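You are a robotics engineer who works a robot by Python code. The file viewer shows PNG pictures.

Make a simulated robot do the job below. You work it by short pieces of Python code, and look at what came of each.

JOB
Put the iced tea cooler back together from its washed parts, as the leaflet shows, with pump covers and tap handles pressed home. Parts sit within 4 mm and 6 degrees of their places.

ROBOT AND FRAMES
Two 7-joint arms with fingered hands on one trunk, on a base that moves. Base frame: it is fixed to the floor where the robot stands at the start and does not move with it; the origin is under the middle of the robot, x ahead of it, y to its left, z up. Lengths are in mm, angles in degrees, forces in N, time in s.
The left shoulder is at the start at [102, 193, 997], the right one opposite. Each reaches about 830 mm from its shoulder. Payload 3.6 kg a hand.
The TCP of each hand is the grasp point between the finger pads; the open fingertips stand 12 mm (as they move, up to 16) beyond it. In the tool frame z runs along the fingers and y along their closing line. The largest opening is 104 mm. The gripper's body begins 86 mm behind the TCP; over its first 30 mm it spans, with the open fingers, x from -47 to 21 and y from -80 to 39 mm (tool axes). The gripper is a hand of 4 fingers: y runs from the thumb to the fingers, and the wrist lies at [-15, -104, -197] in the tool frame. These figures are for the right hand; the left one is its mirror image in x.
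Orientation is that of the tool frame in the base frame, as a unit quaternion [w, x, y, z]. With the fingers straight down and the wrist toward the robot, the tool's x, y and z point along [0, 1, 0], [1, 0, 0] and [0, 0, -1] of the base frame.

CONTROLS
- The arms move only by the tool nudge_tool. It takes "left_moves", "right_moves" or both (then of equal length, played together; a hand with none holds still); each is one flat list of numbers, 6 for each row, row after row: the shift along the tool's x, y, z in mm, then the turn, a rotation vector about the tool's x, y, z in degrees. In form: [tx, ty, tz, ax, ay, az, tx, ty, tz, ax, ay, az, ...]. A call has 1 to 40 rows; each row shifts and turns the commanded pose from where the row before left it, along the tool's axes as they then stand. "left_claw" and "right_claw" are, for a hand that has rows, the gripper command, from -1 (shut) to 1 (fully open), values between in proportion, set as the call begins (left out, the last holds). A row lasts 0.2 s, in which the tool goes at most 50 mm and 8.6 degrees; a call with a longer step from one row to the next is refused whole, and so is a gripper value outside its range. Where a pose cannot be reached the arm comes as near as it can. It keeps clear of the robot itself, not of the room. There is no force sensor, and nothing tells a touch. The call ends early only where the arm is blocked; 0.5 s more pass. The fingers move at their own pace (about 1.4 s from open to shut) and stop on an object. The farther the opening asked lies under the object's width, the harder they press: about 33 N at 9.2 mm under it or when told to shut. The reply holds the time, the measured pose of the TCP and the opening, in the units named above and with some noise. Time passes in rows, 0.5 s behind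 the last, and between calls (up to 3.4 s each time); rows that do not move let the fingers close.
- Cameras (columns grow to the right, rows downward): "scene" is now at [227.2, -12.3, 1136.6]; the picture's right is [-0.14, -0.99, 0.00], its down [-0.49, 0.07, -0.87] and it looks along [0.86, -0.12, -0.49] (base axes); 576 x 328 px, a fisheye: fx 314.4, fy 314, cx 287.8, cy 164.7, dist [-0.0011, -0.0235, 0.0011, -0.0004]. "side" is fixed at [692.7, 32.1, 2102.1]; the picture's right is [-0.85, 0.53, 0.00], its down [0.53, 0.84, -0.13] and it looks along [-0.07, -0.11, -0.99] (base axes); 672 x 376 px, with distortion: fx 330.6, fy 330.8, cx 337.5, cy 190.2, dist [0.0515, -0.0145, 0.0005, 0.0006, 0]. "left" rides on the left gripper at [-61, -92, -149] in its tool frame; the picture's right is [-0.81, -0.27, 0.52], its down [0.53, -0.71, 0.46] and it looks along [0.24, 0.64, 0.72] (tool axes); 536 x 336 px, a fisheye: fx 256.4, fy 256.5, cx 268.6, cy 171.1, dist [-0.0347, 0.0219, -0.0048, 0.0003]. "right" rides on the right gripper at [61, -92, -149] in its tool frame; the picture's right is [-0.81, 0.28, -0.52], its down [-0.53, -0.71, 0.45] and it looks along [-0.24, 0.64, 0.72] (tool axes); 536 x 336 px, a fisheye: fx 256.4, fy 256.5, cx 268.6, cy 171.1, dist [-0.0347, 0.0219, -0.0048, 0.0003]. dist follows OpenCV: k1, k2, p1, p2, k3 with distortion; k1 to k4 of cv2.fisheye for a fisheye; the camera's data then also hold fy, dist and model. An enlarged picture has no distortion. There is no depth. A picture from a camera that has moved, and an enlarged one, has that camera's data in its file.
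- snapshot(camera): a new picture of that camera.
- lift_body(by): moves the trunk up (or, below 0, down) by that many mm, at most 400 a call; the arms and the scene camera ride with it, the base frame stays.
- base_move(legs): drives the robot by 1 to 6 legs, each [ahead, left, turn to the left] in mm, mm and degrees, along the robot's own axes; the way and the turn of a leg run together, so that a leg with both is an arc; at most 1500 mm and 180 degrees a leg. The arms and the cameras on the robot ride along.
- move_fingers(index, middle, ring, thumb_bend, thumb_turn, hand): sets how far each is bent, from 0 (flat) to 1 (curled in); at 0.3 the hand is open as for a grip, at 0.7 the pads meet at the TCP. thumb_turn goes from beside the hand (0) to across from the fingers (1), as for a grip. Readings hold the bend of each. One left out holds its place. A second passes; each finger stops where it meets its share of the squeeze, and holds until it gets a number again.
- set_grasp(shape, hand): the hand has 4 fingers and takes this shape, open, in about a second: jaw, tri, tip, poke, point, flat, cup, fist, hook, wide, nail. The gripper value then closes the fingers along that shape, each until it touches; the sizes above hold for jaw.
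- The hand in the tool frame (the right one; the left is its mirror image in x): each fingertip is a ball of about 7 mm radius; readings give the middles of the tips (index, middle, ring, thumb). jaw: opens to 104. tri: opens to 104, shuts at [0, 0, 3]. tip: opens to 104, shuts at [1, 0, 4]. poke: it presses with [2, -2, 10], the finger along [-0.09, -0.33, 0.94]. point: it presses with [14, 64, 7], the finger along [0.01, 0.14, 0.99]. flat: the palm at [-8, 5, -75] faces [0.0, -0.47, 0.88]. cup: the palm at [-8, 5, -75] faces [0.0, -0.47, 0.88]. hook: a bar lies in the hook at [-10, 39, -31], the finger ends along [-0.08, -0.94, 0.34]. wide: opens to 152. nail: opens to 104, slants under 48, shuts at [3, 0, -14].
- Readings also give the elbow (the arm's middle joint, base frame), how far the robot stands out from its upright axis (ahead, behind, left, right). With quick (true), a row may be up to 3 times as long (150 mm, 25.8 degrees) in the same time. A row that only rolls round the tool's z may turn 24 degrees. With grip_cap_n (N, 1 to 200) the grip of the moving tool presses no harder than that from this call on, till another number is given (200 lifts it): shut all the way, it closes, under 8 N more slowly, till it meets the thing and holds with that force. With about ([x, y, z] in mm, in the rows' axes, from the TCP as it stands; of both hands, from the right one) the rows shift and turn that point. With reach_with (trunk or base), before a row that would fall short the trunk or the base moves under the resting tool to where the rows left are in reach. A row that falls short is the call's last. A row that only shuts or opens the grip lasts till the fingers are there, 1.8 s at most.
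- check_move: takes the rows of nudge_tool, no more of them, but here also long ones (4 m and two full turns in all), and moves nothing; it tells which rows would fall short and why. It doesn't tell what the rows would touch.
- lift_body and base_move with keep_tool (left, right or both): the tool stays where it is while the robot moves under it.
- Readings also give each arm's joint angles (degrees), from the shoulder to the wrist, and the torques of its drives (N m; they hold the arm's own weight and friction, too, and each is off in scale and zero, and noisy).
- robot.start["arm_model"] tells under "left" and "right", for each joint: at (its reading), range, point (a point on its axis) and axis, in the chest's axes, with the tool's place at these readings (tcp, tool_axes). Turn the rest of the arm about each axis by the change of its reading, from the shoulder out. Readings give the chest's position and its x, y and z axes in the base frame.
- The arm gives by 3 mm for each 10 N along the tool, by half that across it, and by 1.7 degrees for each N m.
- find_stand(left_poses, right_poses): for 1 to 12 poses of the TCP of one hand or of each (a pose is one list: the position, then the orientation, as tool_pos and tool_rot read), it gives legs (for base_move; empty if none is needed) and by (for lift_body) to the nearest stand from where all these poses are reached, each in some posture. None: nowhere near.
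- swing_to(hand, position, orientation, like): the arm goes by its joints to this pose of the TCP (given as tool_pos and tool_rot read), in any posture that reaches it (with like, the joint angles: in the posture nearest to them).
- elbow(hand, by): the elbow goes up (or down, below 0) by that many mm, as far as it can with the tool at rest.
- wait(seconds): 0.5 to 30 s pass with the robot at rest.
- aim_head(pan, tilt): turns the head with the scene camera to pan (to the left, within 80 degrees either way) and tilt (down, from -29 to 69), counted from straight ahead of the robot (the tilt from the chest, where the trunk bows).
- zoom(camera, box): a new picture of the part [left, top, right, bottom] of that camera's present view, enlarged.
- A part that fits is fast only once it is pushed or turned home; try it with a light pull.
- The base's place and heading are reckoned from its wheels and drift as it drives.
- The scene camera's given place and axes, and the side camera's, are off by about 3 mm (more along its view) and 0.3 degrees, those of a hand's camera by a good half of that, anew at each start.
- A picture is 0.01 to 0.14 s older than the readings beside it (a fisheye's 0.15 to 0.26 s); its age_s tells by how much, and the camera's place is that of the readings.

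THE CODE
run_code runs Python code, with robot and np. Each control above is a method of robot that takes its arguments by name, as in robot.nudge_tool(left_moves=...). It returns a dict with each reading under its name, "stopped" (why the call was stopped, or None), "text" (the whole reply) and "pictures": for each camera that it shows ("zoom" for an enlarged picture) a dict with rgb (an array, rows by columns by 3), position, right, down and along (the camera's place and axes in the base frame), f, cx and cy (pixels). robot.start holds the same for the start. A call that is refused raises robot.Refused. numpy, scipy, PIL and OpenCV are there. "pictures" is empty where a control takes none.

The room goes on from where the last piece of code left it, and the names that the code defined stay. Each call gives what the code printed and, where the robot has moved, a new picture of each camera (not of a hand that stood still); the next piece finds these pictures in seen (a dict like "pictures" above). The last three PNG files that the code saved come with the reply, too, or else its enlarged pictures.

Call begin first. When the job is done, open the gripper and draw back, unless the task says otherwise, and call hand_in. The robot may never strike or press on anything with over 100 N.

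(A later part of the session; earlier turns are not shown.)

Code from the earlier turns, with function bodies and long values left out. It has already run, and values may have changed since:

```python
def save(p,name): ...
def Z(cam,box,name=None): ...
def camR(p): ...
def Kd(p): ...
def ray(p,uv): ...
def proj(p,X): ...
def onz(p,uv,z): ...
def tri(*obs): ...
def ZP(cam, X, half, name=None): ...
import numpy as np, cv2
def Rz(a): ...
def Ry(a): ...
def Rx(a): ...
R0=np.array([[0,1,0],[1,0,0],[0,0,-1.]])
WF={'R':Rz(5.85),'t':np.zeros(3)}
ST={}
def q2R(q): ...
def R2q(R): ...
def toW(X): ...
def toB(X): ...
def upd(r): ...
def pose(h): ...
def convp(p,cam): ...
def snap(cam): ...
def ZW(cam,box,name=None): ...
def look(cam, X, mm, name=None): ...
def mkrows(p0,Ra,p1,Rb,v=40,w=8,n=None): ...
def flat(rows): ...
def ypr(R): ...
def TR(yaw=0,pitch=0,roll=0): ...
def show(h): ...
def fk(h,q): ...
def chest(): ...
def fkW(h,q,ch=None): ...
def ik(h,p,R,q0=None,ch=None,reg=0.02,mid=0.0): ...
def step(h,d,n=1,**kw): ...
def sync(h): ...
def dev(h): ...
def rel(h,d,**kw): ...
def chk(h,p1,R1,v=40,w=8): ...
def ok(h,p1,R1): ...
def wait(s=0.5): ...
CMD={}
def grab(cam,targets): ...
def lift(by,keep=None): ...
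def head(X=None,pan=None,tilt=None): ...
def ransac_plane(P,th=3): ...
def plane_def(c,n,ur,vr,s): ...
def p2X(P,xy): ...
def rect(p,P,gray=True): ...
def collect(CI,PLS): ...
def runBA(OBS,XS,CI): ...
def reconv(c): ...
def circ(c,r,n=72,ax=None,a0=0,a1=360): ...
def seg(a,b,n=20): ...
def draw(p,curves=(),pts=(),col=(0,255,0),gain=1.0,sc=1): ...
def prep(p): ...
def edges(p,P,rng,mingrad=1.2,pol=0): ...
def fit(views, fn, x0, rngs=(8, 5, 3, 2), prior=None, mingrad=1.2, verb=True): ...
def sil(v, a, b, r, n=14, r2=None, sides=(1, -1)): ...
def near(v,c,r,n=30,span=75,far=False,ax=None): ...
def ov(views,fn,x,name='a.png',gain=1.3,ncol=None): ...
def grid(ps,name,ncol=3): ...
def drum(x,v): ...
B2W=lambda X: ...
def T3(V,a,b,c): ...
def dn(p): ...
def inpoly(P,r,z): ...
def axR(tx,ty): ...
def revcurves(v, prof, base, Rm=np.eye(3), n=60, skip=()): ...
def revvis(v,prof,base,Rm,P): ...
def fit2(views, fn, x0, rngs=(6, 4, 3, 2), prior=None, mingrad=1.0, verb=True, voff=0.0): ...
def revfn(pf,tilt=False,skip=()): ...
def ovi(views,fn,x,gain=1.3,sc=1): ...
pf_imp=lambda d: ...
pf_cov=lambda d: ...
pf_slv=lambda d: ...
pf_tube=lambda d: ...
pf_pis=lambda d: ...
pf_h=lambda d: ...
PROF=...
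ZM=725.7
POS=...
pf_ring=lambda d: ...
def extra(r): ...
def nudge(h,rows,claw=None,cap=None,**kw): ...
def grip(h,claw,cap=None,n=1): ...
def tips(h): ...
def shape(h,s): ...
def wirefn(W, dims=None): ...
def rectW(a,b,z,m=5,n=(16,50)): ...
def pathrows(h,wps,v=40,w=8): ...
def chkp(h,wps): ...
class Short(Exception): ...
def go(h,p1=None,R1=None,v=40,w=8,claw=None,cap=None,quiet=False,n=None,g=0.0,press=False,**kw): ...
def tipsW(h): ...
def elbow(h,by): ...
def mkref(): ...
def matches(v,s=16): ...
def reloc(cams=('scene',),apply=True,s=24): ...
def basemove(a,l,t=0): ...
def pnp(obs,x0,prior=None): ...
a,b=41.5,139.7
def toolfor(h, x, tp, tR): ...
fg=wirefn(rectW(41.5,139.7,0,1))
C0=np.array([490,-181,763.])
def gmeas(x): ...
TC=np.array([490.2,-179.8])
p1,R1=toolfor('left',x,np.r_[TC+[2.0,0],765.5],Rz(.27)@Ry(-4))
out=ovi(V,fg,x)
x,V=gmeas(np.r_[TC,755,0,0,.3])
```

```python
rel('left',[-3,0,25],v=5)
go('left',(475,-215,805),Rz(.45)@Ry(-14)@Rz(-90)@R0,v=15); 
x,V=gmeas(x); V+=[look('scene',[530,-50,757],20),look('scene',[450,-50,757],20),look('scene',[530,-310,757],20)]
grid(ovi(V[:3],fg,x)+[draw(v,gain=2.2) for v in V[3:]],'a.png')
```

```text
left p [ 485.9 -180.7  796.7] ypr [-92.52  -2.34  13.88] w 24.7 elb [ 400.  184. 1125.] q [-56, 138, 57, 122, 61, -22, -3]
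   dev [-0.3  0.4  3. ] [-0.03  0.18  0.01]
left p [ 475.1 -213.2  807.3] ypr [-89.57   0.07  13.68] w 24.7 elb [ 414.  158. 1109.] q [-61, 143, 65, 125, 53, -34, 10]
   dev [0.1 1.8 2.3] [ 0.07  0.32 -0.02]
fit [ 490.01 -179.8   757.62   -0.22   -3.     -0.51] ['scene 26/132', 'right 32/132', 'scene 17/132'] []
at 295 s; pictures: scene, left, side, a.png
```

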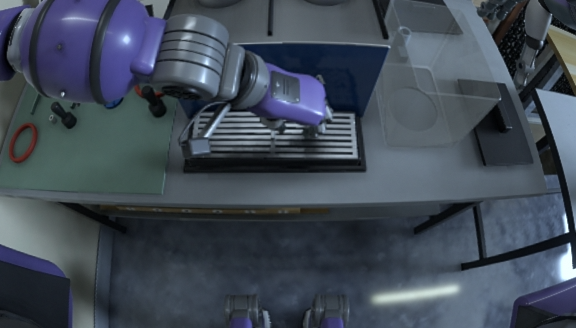

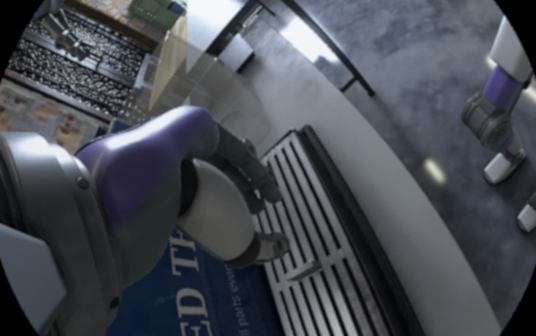

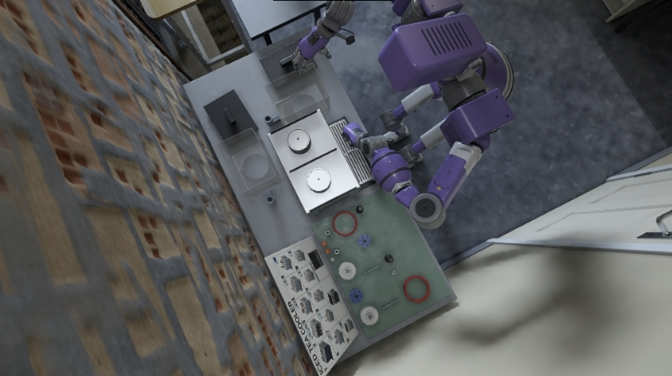

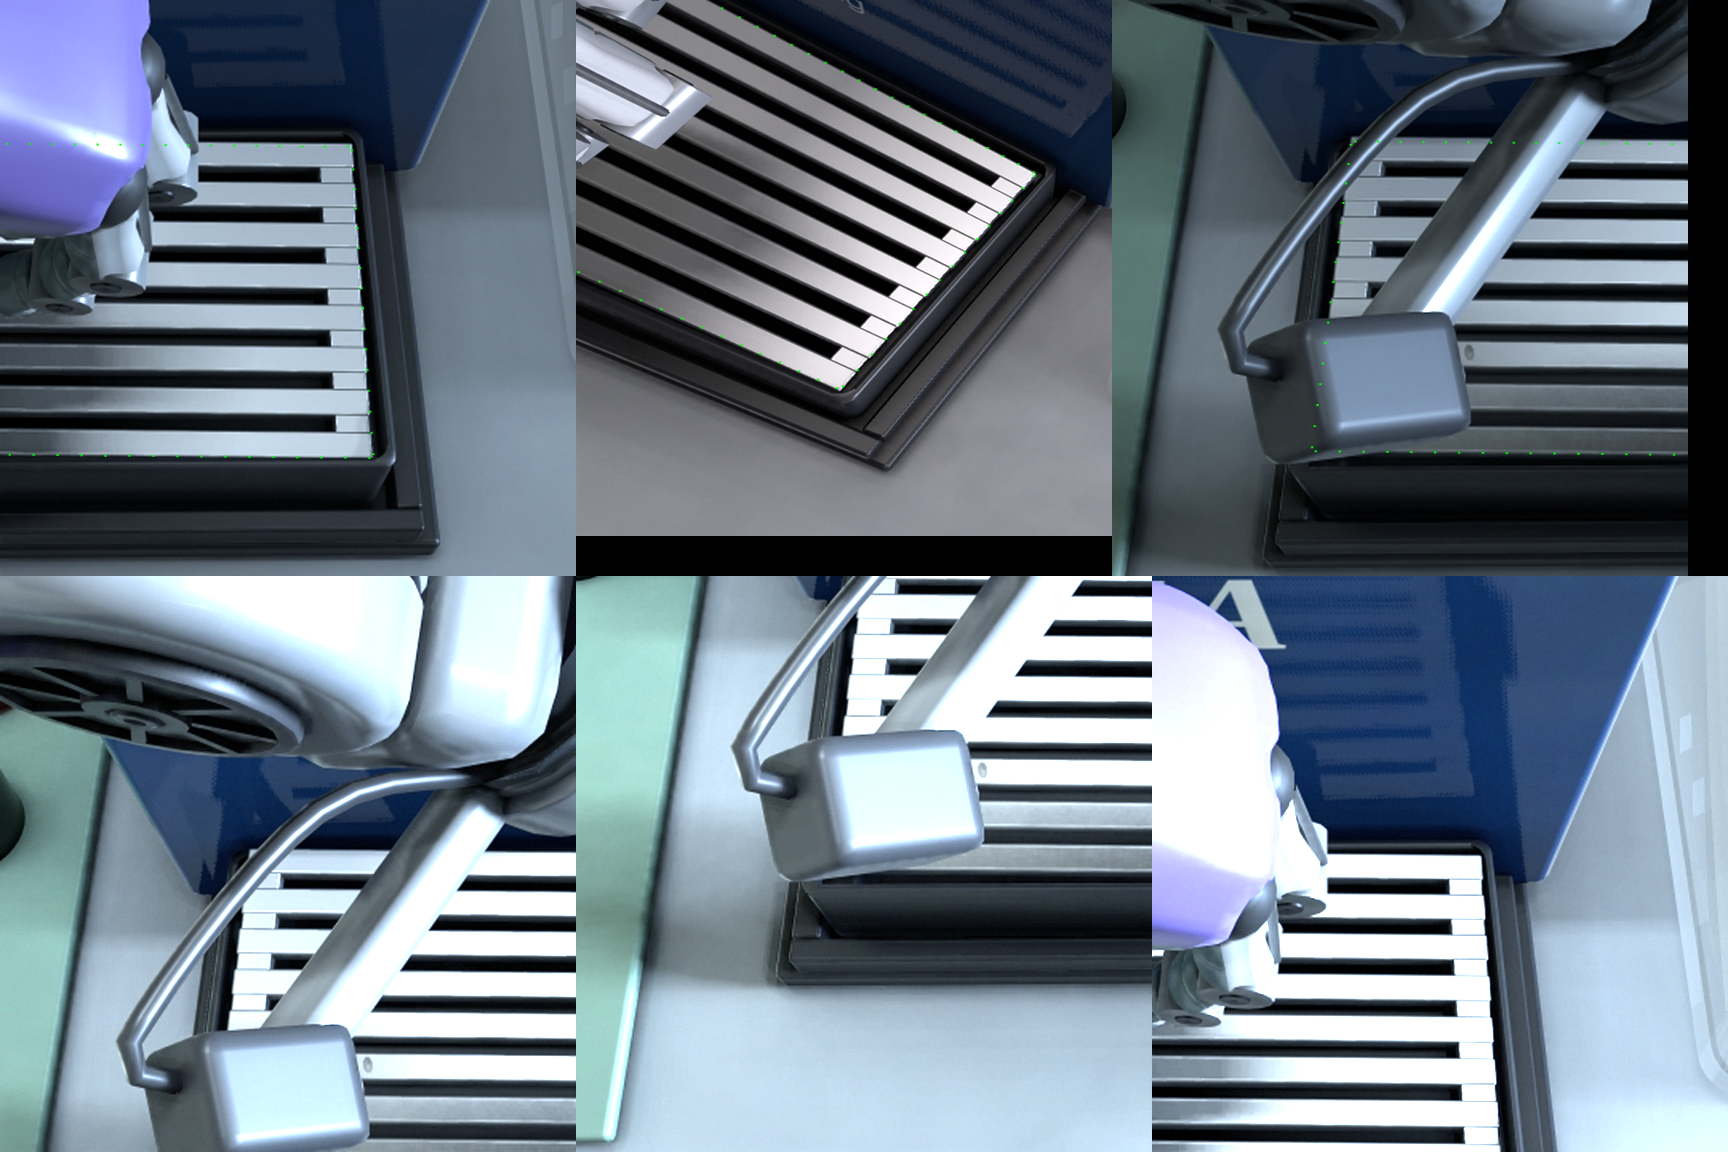

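```python
go('left',(487,-72,795),v=20,claw=-0.7,g=.4)
go('left',(487,-72,775),v=4)
go('left',(487,-72,769),v=1.5,press=True); print(tips('left').tolist())
go('left',(481,-72,768),v=1,press=True); print(tips('left').tolist())
go('left',(481,-72,790),v=4)
go('left',(470,100,850),v=25)
x,V=gmeas(np.r_[TC,755.5,0,-.5,.2]); V+=[look('scene',[530,-50,757],20),look('scene',[450,-50,757],20),look('scene',[530,-310,757],20)]
grid(ovi(V[:3],fg,x)+[draw(v,gain=2.2) for v in V[3:]],'a.png')
```

```text
left p [486.8 -72.3 797.5] ypr [-89.58  -0.04  13.8 ] w 14.6 elb [ 339.  240. 1158.] q [-43, 123, 42, 125, 85, -18, -33]
   dev [-0.2 -0.3  2.5] [-0.04  0.2  -0.03]
left p [487.2 -72.  777.1] ypr [-89.49  -0.28  13.81] w 14.6 elb [ 346.  238. 1146.] q [-46, 124, 42, 123, 81, -15, -31]
   dev [ 0.2 -0.   2.1] [-0.26  0.11  0.07]
left p [487.9 -71.7 770.1] ypr [-89.51  -0.39  13.81] w 14.9 elb [ 346.  239. 1142.] q [-47, 125, 42, 122, 80, -14, -31]
   dev [0.9 0.3 1.1] [-0.38  0.1   0.05]
[[-8.3, 14.0, 3.0], [9.3, 14.4, 4.2], [24.4, -6.2, -55.8], [0.3, -15.7, 2.6]]
left p [482.1 -71.6 770.3] ypr [-89.49  -0.27  13.92] w 15.8 elb [ 345.  238. 1136.] q [-48, 124, 42, 123, 77, -15, -28]
   dev [1.1 0.4 2.3] [-0.26 -0.    0.07]
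[[-9.2, 14.5, 4.3], [9.3, 14.4, 4.2], [24.4, -6.2, -55.8], [-0.6, -16.5, 3.1]]
left p [480.4 -70.6 791.5] ypr [-89.6   -0.14  13.93] w 16.0 elb [ 335.  247. 1153.] q [-43, 123, 41, 126, 81, -17, -31]
   dev [-0.6  1.4  1.5] [-0.13 -0.01 -0.04]
left p [469.9  98.8 850. ] ypr [-89.51  -0.38  13.93] w 16.0 elb [ 174.  302. 1113.] q [-27, 88, 44, 117, 117, -53, -83]
   dev [-0.1 -1.2 -0. ] [-0.37 -0.01  0.06]
fit [ 489.94 -179.89  757.2    -0.23   -2.42   -0.46] ['scene 24/132', 'right 34/132', 'scene 26/132'] []
at 306 s; pictures: scene, left, side, a.png
```

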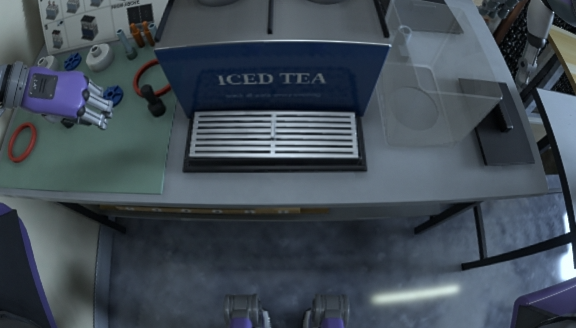

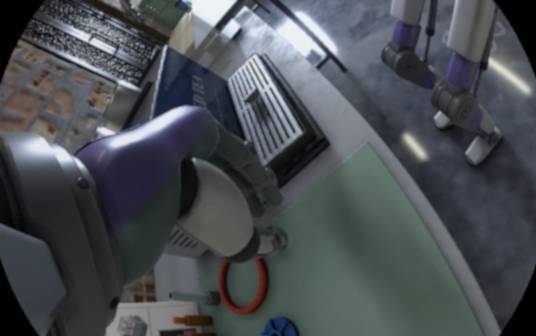

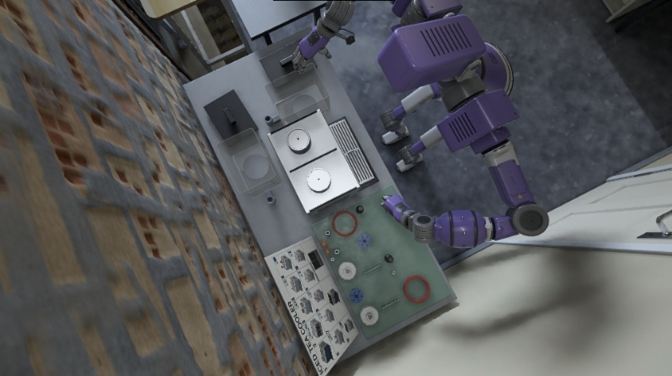

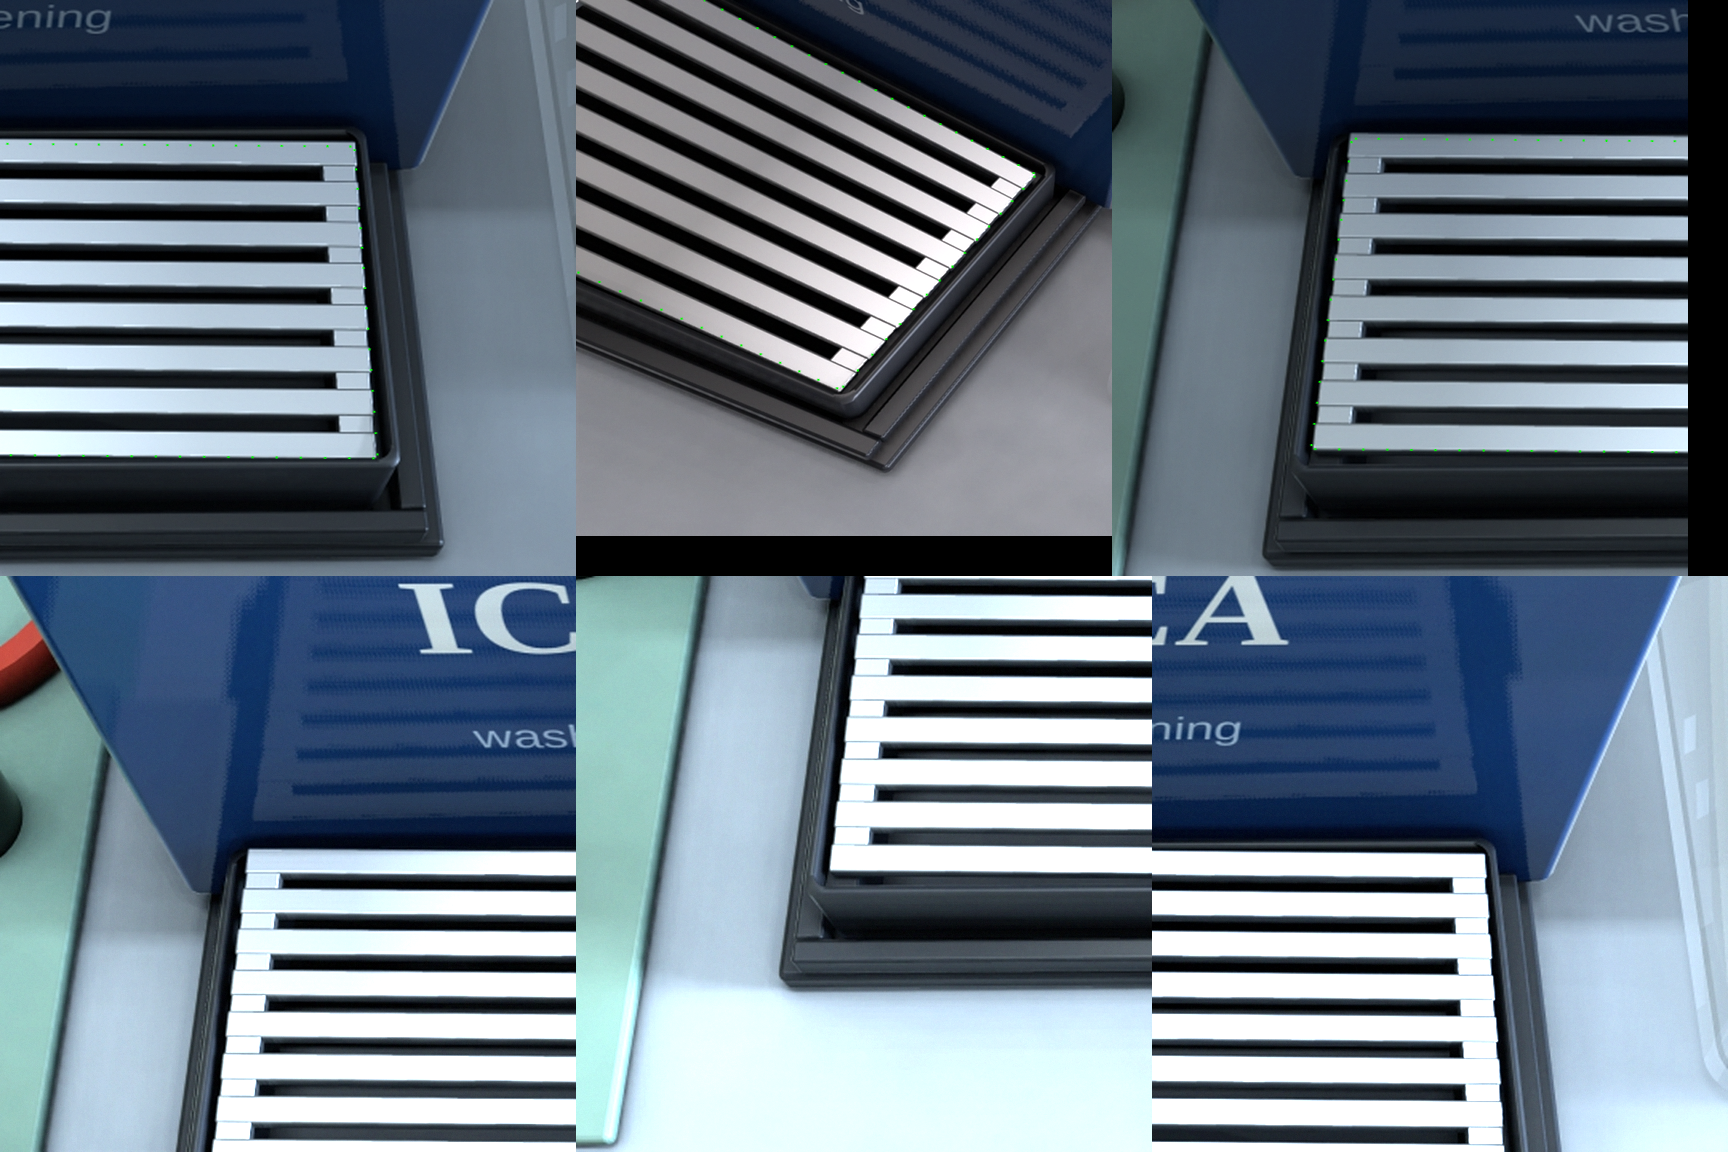

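```python
go('left',(489,-66,795),v=25,g=.4)
go('left',(489,-66,775),v=4)
go('left',(489,-66,766),v=1.5,press=True); print(tips('left').tolist())
go('left',(481,-66,765),v=1,press=True); print(tips('left').tolist())
go('left',(481,-66,790),v=4)
go('left',(470,100,850),v=25)
x,V=gmeas(np.r_[TC,755.5,0,-.5,.2]); V+=[look('scene',[530,-50,757],20),look('scene',[450,-50,757],20),look('scene',[530,-310,757],20)]
grid(ovi(V[:3],fg,x)+[draw(v,gain=2.2) for v in V[3:]],'a.png')
```

```text
left p [489.  -66.  795.6] ypr [-89.49  -0.27  13.92] w 16.0 elb [ 337.  240. 1159.] q [-42, 123, 39, 124, 89, -16, -38]
   dev [ 0.  -0.   0.6] [-0.26 -0.    0.07]
left p [489.6 -67.  775.5] ypr [-89.37  -0.17  13.92] w 16.0 elb [ 347.  231. 1152.] q [-45, 125, 39, 122, 85, -13, -35]
   dev [ 0.6 -1.   0.5] [-0.05  0.    0.17]
left p [489.8 -67.4 769.9] ypr [-89.51  -0.38  13.93] w 15.4 elb [ 350.  235. 1150.] q [-46, 126, 39, 121, 84, -12, -35]
   dev [ 0.8 -1.4  3.9] [-0.27 -0.01  0.03]
[[-8.5, 12.7, 3.0], [9.3, 14.4, 4.2], [24.4, -6.2, -55.8], [-0.6, -16.5, 3.1]]
left p [481.8 -68.4 769.3] ypr [-89.53  -0.49  14.06] w 14.9 elb [ 344.  238. 1151.] q [-47, 124, 40, 122, 78, -13, -30]
   dev [ 0.8 -2.4  4.3] [-0.37 -0.14  0.01]
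[[-9.4, 15.3, 5.1], [9.3, 14.4, 4.2], [24.4, -6.2, -55.8], [-0.6, -16.5, 3.1]]
left p [481.2 -66.3 791.6] ypr [-89.49  -0.27  13.92] w 16.2 elb [ 337.  243. 1160.] q [-42, 123, 38, 125, 84, -15, -33]
   dev [ 0.2 -0.3  1.6] [-0.15 -0.    0.04]
left p [468.5  98.5 851.7] ypr [-89.49  -0.27  13.92] w 16.2 elb [ 173.  303. 1112.] q [-26, 88, 42, 117, 117, -53, -83]
   dev [-1.5 -1.5  1.7] [-0.15 -0.    0.04]
fit [ 489.64 -180.46  754.72   -0.43   -0.59   -0.38] ['scene 24/132', 'right 15/132', 'scene 44/132'] []
at 319 s; pictures: scene, side, a.png
```

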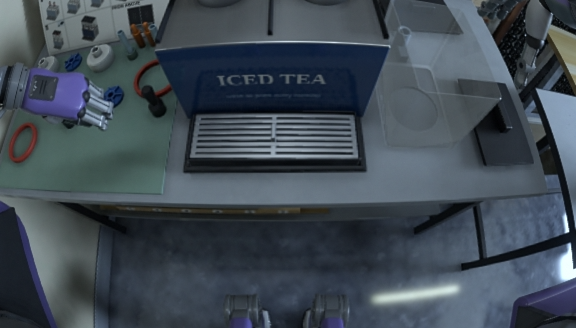

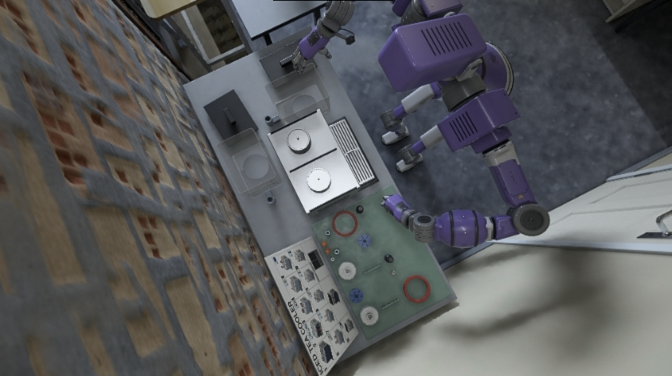

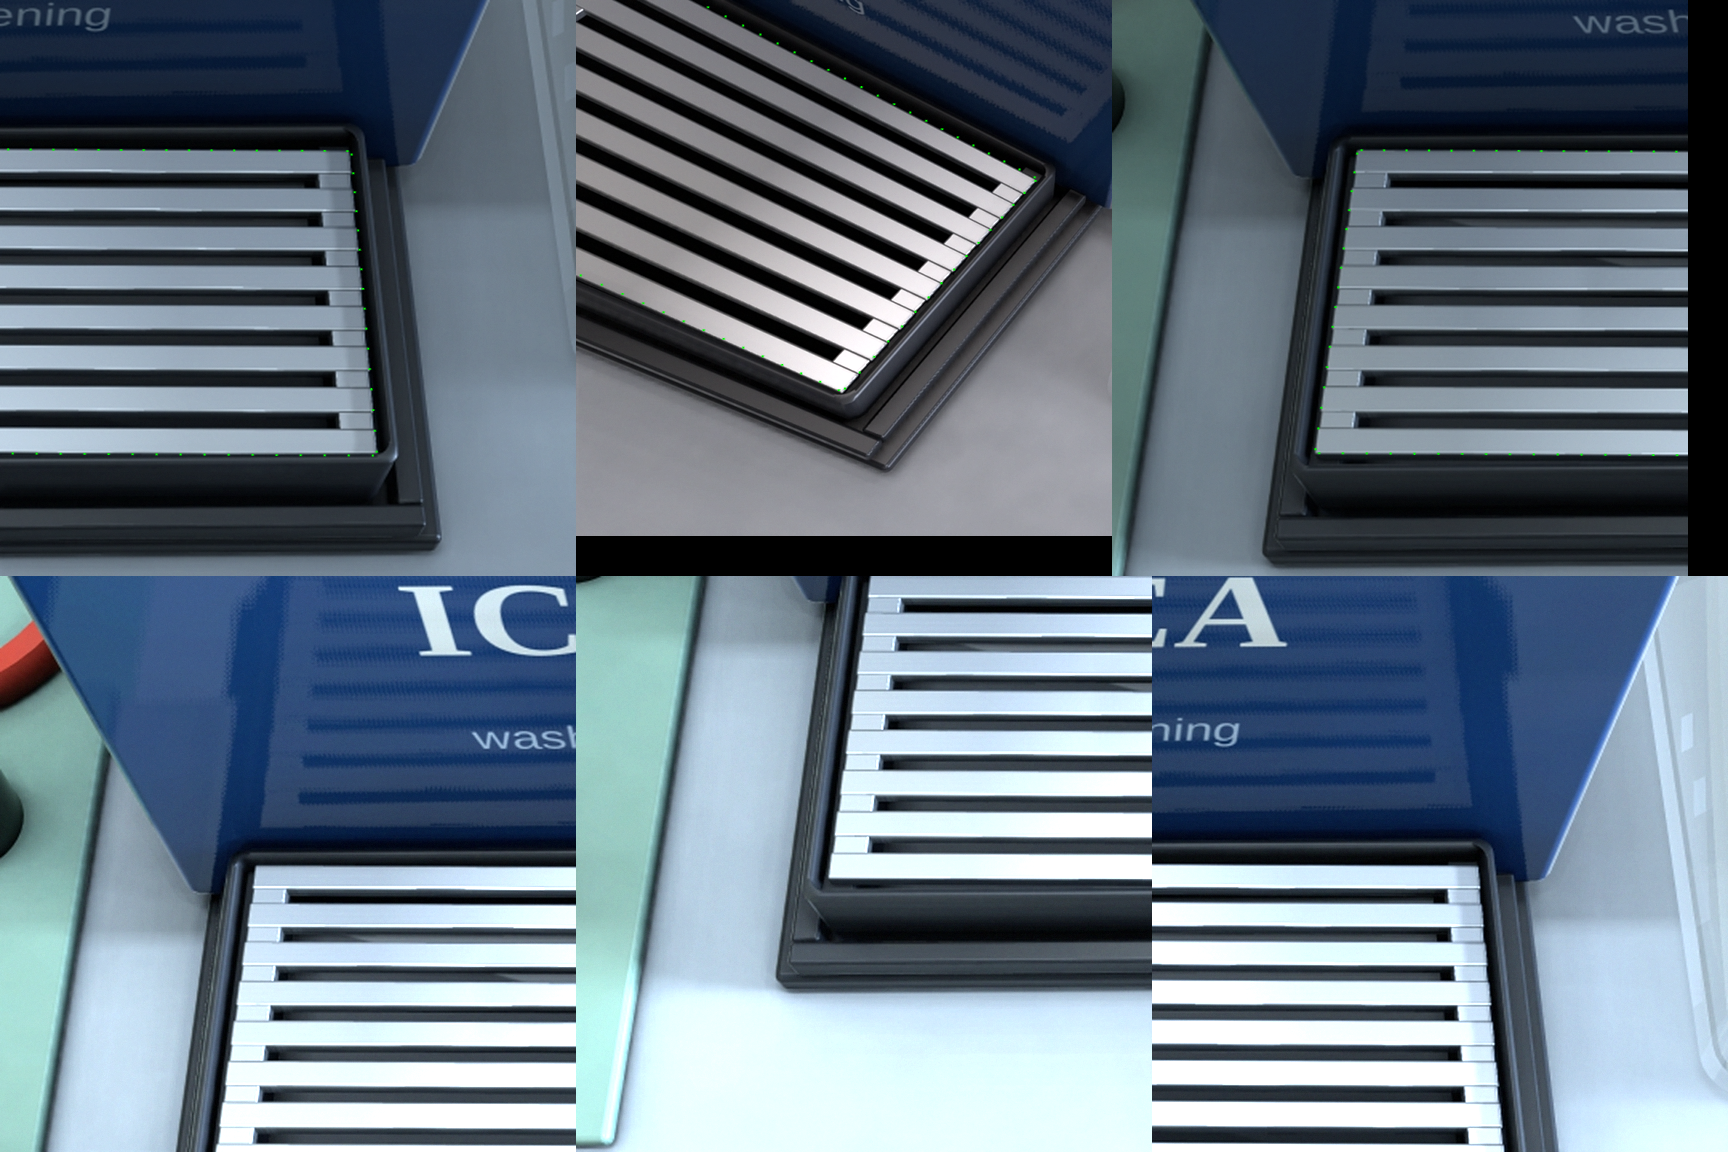

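```python
go('right',(560,-520,1080),TR(0,0,0),g=.3)
head([650,-450,800])
BA_=np.array([570,-440,810.]);BB_=np.array([860,-250,810.])
VA=[look('scene',BA_,150),look('right',BA_,150),look('side',BA_,150)]
VB=[look('scene',BB_,150),look('right',BB_,150),look('side',BB_,150)]
grid([draw(v,gain=1.2) for v in VA],'a.png');grid([draw(v,gain=1.2) for v in VB],'b.png')
```

```text
right p [ 560.2 -518.9 1081.1] ypr [0.17 0.01 0.16] w 103.8 elb [ 243. -693. 1164.] q [141, 78, -82, 117, -97, 84, -141]
   dev [0.2 1.1 1.1] [0.16 0.01 0.17]
at 321 s; pictures: scene, right, side, a.png, b.png
```

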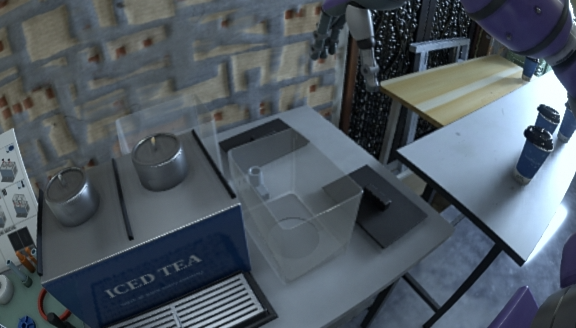

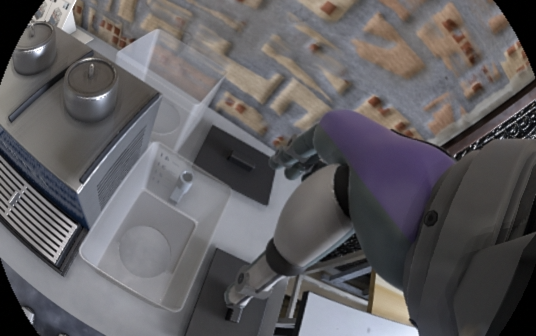

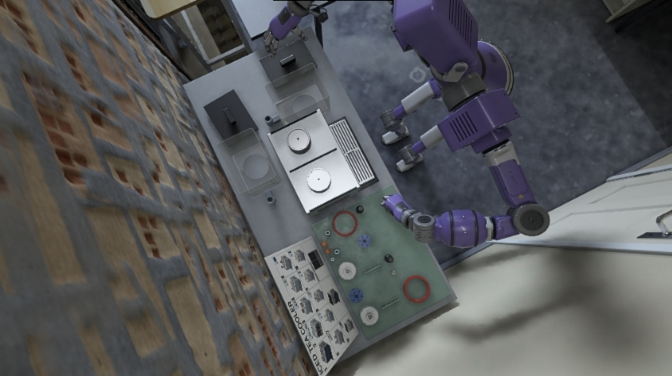

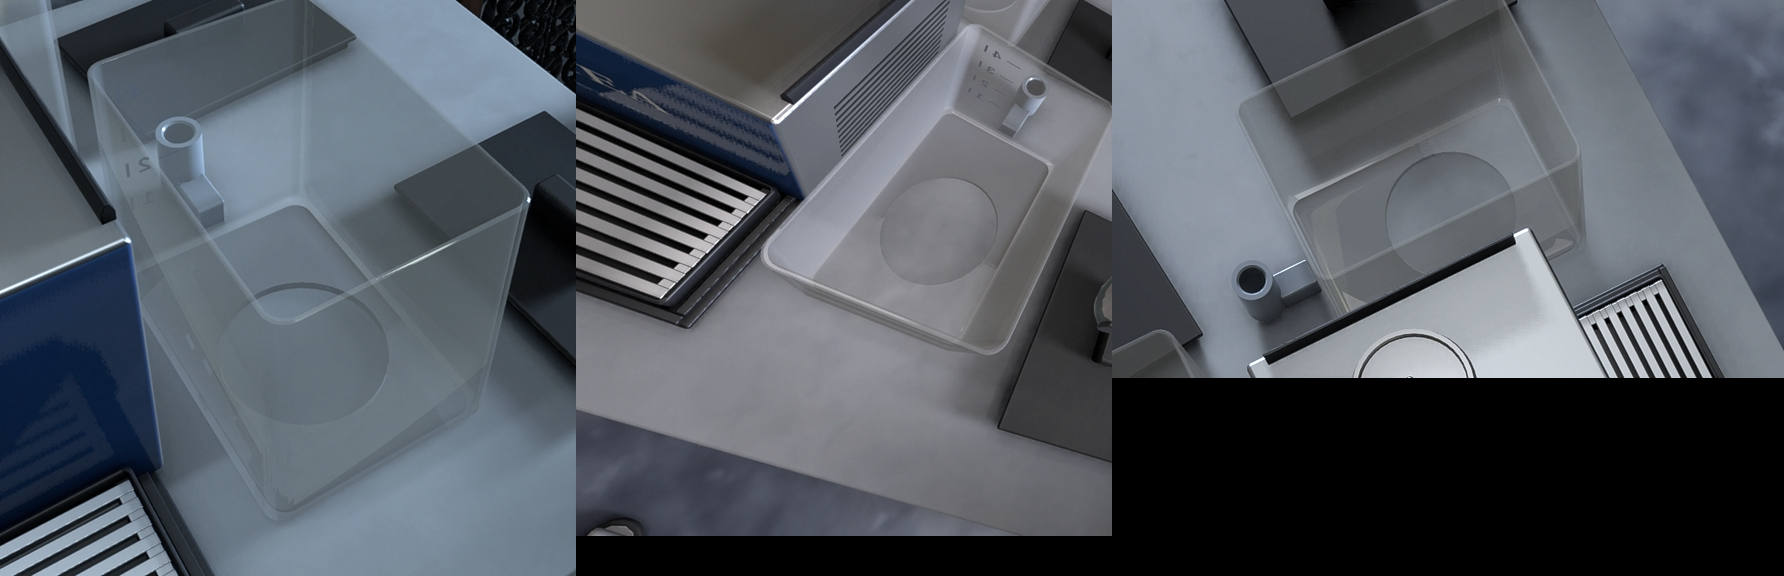

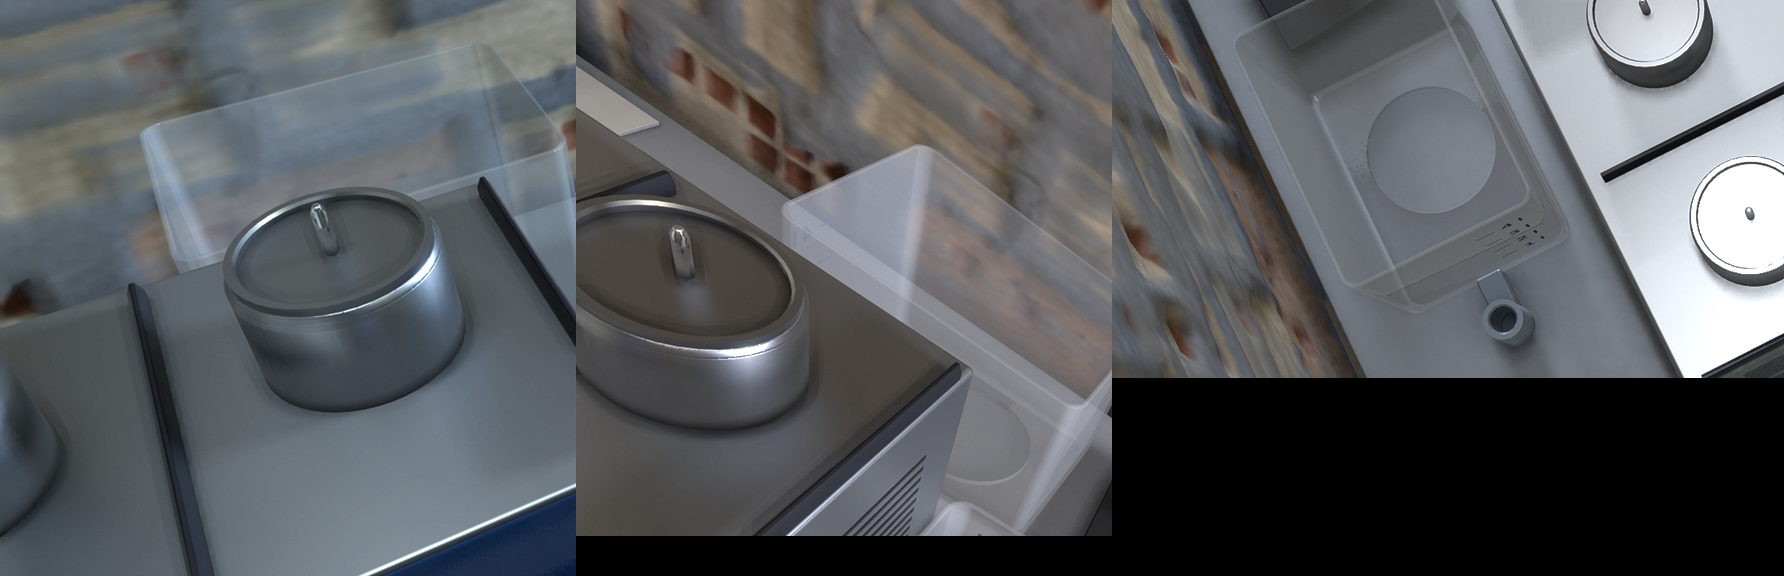

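```python
print('A NR',tri((VA[0],(530,198)),(VA[1],(424,351))))
print('A NL',tri((VA[0],(272,321)),(VA[1],(186,258)),(VA[2],(1577-1112,158))))
print('A FL',tri((VA[0],(90,68)),(VA[1],(392,25))))
print('A FR', onz(VA[2],(1240-1112,107),915), onz(VA[2],(1295-1112,203),915))
print('A tap',T3(VA,(180,129),(1034,87),(1252,279)))
print('A hole',T3(VA,(303,354),(939,230),(1451,217)))
print('B top FL',tri((VB[0],(141,131)),(VB[1],(920-576,145)),(VB[2],(1349-1112,287))))
print('B top NL',tri((VB[1],(783-576,208)),(VB[2],(1530-1112,200))))
print('B top FR',tri((VB[0],(480,44)),(VB[2],(1236-1112,42))))
print('B tap',onz(VB[2],(1502-1112,319),775),'hole',onz(VB[2],(1432-1112,150),727))
sd=snap('side'); print('lids',onz(sd,[(228,116),(289,60)],750))
```

```text
A NR (array([ 485. , -527.4,  898.2]), array([1., 1.]))
A NL (array([ 485. , -383.3,  897.2]), array([2.1, 3.2, 1.3]))
A FL (array([ 679. , -380.8,  904. ]), array([1.3, 1.3]))
A FR [ 684.4  -515.15  915.  ] [ 679.7  -434.12  915.  ]
A tap (array([ 733.7, -453.2,  781.7]), array([1.2, 2. , 1. ]))
A hole (array([ 569.1, -453.4,  721.2]), array([1. , 2.4, 1.6]))
B top FL (array([ 940.2, -191.9,  898.2]), array([1.2, 1.8, 2.3]))
B top NL (array([ 799.2, -193.7,  898.6]), array([0.7, 0.7]))
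B top FR (array([ 940.7, -393.1,  900.3]), array([1.1, 1.1]))
B tap [ 870.24 -146.91  775.  ] hole [ 869.47 -308.95  727.  ]
lids [[ 880.93 -550.44  750.  ]
 [ 543.49 -661.71  750.  ]]
at 321 s; pictures: none, as the robot has not moved
```

```python
go('left',(470,130,1050),v=35,quiet=True)
go('right',(540,-500,1100),TR(0,-10,0),quiet=True)
basemove(0,92)
head(pan=10,tilt=35); reloc()
def swing(h,p,R,like=None):
    a=dict(hand=h,position=[float(v) for v in toB(p)],orientation=R2q(WF['R'].T@R))
    if like is not None: a['like']=[float(v) for v in like]
    r=upd(robot.swing_to(**a)); e=extra(r)
    if e.strip(): print(e)
    CMD[h]=(np.array(p,float),R); show(h); print(dev(h))
    if np.linalg.norm(dev(h)[0])>4: sync(h)
swing('left',(540,220,1030),TR(0),like=[115,65,-55,115,80,-95,45])
```

```text
base [  78.22 -109.7     0.  ] 0.35016928605554654
reloc [ 0.06 -1.2  -0.07 -0.17] [('scene', 93), ('scene', 27), ('scene', 18)] med px 0.08
left p [ 540.9  220.1 1034. ] ypr [-0.06 -0.25 -0.07] w 16.2 elb [ 212.  390. 1137.] q [-48, 96, 102, 123, 80, -79, 39]
(array([0.94, 0.13, 4.  ]), array([-0.07, -0.25, -0.06]))
at 332 s; pictures: scene, right, left, side, 1214_zoom.png, 1217_zoom.png, 1220_zoom.png
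```

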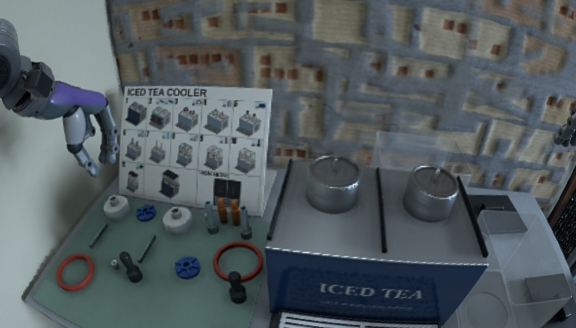

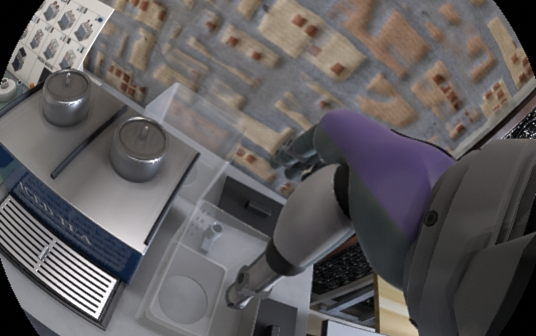

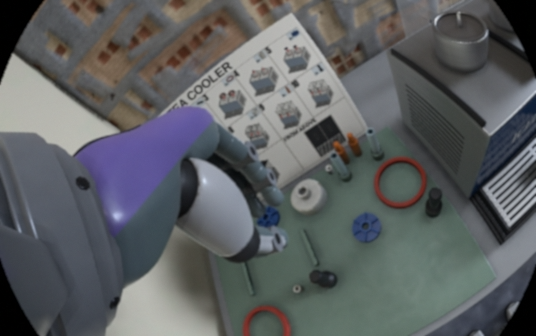

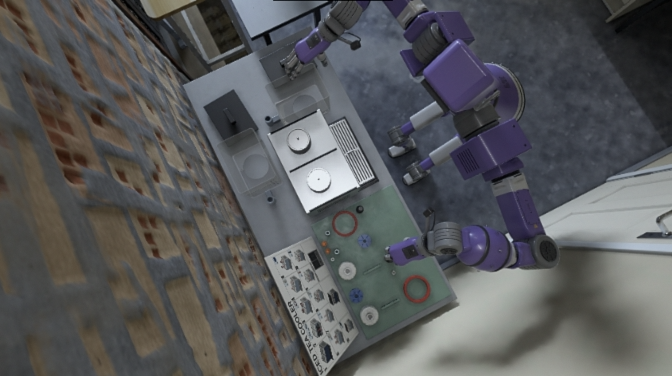

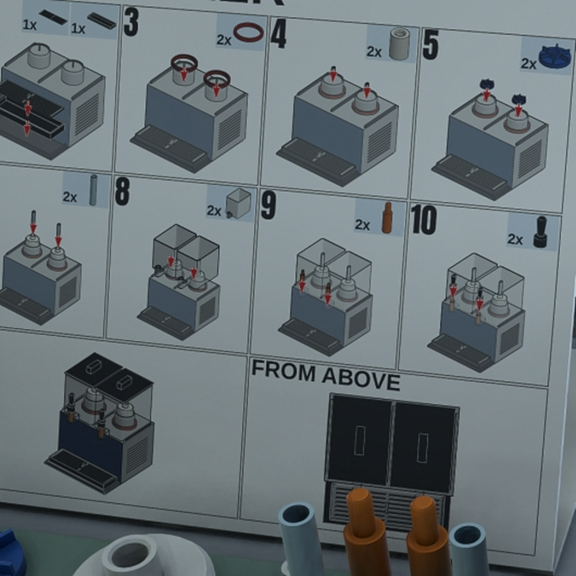

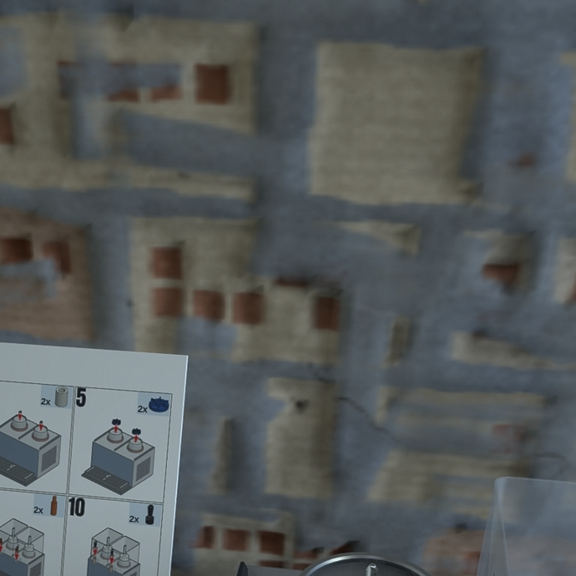

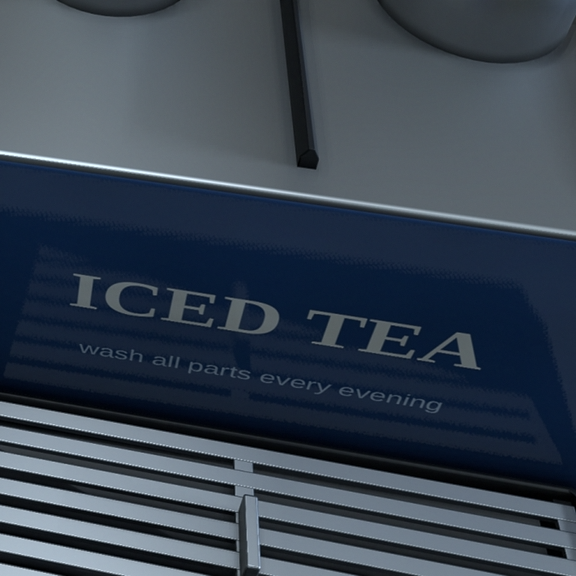

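```python
q,e,ea=ik('left',np.array([600,200,1060.]),TR(0),[120,65,-55,110,80,-95,45]); print(q,e,fkW('left',q)[2][3])
q0=np.array(ST['left_joint angles'])
print(np.array([fkW('left',q0+(q-q0)*t)[0] for t in np.linspace(0,1,9)]))
swing('left',(600,200,1060),TR(0),like=q)
```

```text
[116.28  69.35 -56.73 110.47  74.75 -88.26  37.02] 0.0011210214649885351 [ 288.76  365.71 1121.95]
[[ 541.39  219.48 1032.78]
 [ 535.01  255.2  1038.45]
 [ 528.53  281.58 1036.84]
 [ 527.06  293.63 1029.35]
 [ 533.86  289.7  1020.71]
 [ 548.45  271.84 1016.72]
 [ 567.19  245.55 1021.49]
 [ 585.49  218.7  1036.18]
 [ 600.    200.   1060.  ]]
left p [ 599.6  201.5 1059.6] ypr [-0.06  0.07 -0.25] w 16.2 elb [ 289.  366. 1117.] q [114, 69, -54, 110, 74, -89, 36]
(array([-0.39,  1.53, -0.4 ]), array([-0.25,  0.07, -0.06]))
at 338 s; pictures: scene, left, side
```

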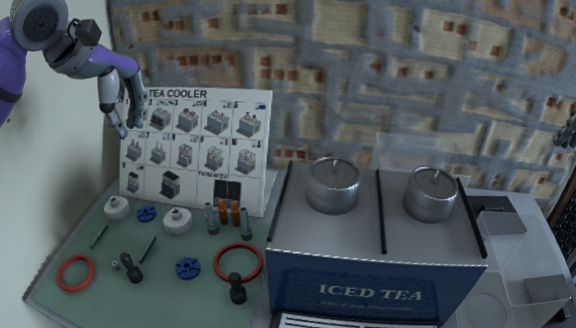

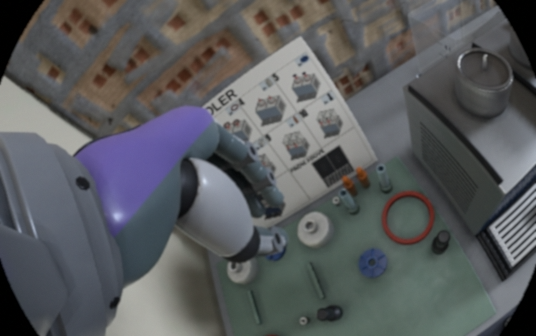

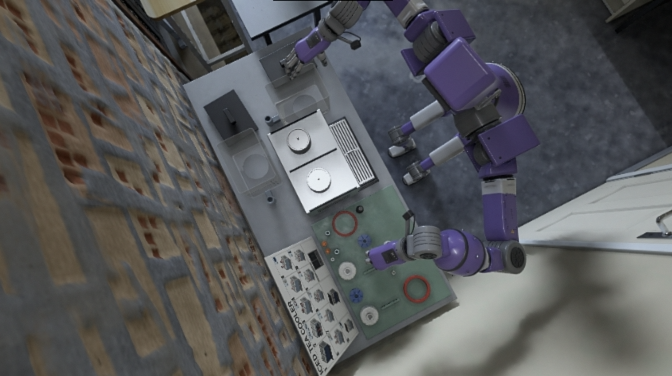

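```python
go('left',(600,200,1000),TR(-55),g=.4)
shape('left','wide'); head([600,200,1030]); out=[]
for c in(1,0.8,0.6,0.5,0.4,0.3):
    grip('left',c); grip('left',c,n=2); print(c,ST['left_gripper_width'],tips('left').tolist(),ST['left_bend'])
    if c in(1,0.5,0.3):
        wait(); v=look('scene',CMD['left'][0]+[0,0,35],105); out.append(draw(v,[],tipsW('left'),gain=1.4))
grid(out,'a.png')
```

```text
left p [600.5 201.2 999.1] ypr [-55.15  -0.17   0.19] w 16.2 elb [ 290.  363. 1095.] q [102, 68, -51, 93, 103, -80, -32]
   dev [ 0.5  1.2 -0.9] [-0.03 -0.25 -0.15]
1 151.5 [[-6.2, 83.2, -15.0], [10.4, 82.2, -13.4], [28.4, 84.2, -16.8], [0.5, -83.8, -14.6]] [0.14, 0.16, 0.12, 0.0, 1.0]
0.8 137.2 [[-6.9, 75.5, -7.8], [11.2, 75.9, -6.3], [27.8, 75.3, -10.8], [0.2, -75.9, -8.5]] [0.2, 0.21, 0.19, 0.0, 1.0]
0.6 123.1 [[-6.1, 67.0, -3.6], [11.7, 67.7, -0.8], [26.7, 69.3, -5.3], [-0.1, -68.8, -2.9]] [0.26, 0.25, 0.24, 0.01, 0.98]
0.5 113.0 [[-5.6, 62.9, -0.4], [10.9, 63.6, 1.5], [27.1, 65.3, -3.4], [0.2, -63.9, -1.3]] [0.29, 0.28, 0.27, 0.38, 0.97]
0.4 106.2 [[-6.2, 59.0, 2.0], [10.7, 59.6, 3.0], [27.1, 60.9, -0.8], [-0.7, -61.2, 1.5]] [0.29, 0.3, 0.29, 0.35, 0.97]
0.3 97.1 [[-5.2, 55.3, 4.6], [10.9, 56.6, 3.0], [26.9, 56.5, -0.2], [0.7, -57.5, 1.5]] [0.32, 0.32, 0.32, 0.17, 0.98]
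at 353 s; pictures: scene, left, side, a.png
```

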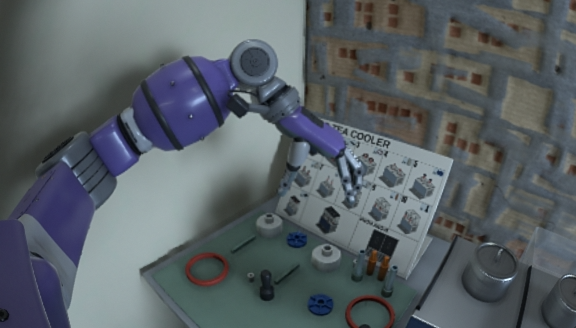

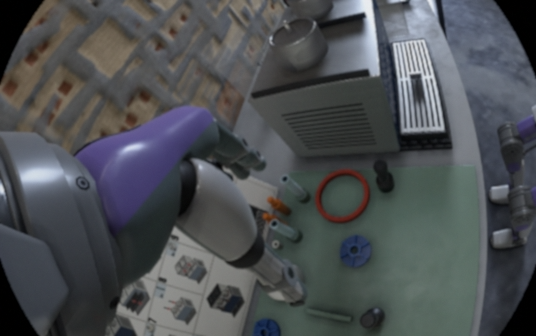

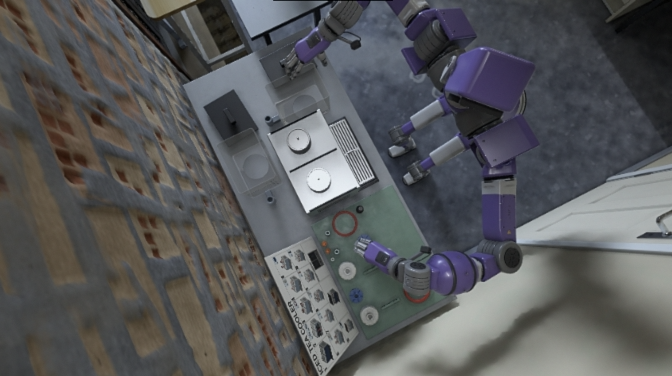

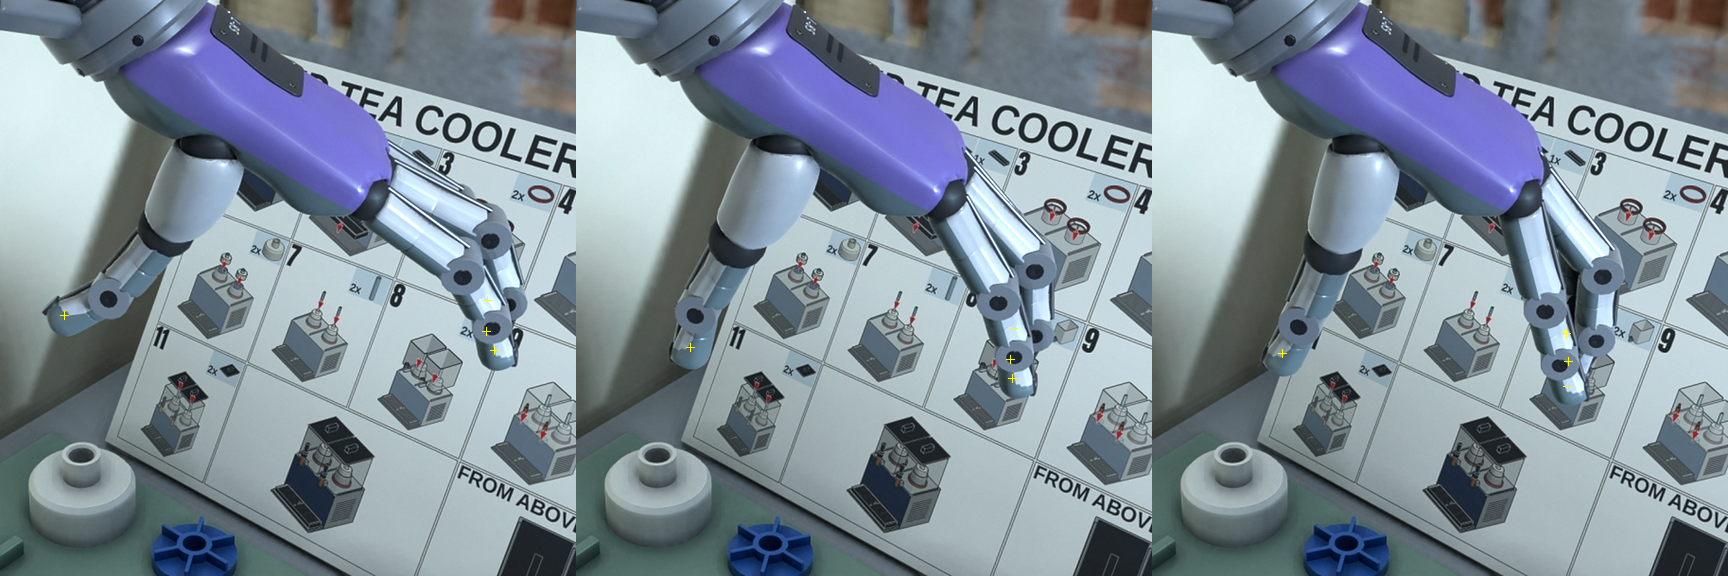

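```python
shape('right','fist')
OBSR=(np.array([670,-450,1030.]),TR(50,-40,0))
go('right',(600,-480,1080),TR(25,-25,0),g=.4)
go('right',*OBSR,g=.4)
grip('left',0.55)
go('left',(520,400,900),TR(20),g=.4)
c=np.array(POS['ring1'])
go('left',np.r_[c,790],TR(20),g=.4); head(np.r_[c,730])
def locate(h,t,c,z=None,mm=None,cams=None,show_=True,rngs=(12,8,5,3,2),**kw):
    z=ZM if z is None else z; H=max(p[1] for p in PROF[t]); Rr=max(p[0] for p in PROF[t]); X=np.r_[c[:2],z+H/2]; mm=mm or max(Rr,H/2)*1.25+8
    V=[look(cm,X,mm) for cm in (cams or('scene',h))]; f=revfn(PROF[t],skip=(0,1) if t=='tube' else ())
    x=fit2(V,f,np.r_[c[:2],z],rngs=rngs,prior=[4,4,.1],voff=.6,**kw)
    if show_: grid([draw(dict(v,rgb=i),[],tipsW(h)) for v,i in zip(V,ovi(V,f,x))],'a.png')
    return x
x=locate('left','ring',c)
```

```text
Traceback (most recent call last):
  File "code71", line 4, in <module>
    go('right',(600,-480,1080),TR(25,-25,0),g=.4)
    ~~^^^^^^^^^^^^^^^^^^^^^^^^^^^^^^^^^^^^^^^^^^^
  File "code44", line 9, in go
    if 'every row is in reach' not in t: raise Short(t)
                                         ^^^^^^^^^^^^^^
Short: right hand would fall short: row 4 (row 4: joint 7 at its end (1 is at the shoulder); short by 24.0 mm and 8.0 degrees; another posture of the arm reaches the last pose; with reach_with the robot looks for a place from which the rows are in reach)
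at 354 s; pictures: scene, right, side
```

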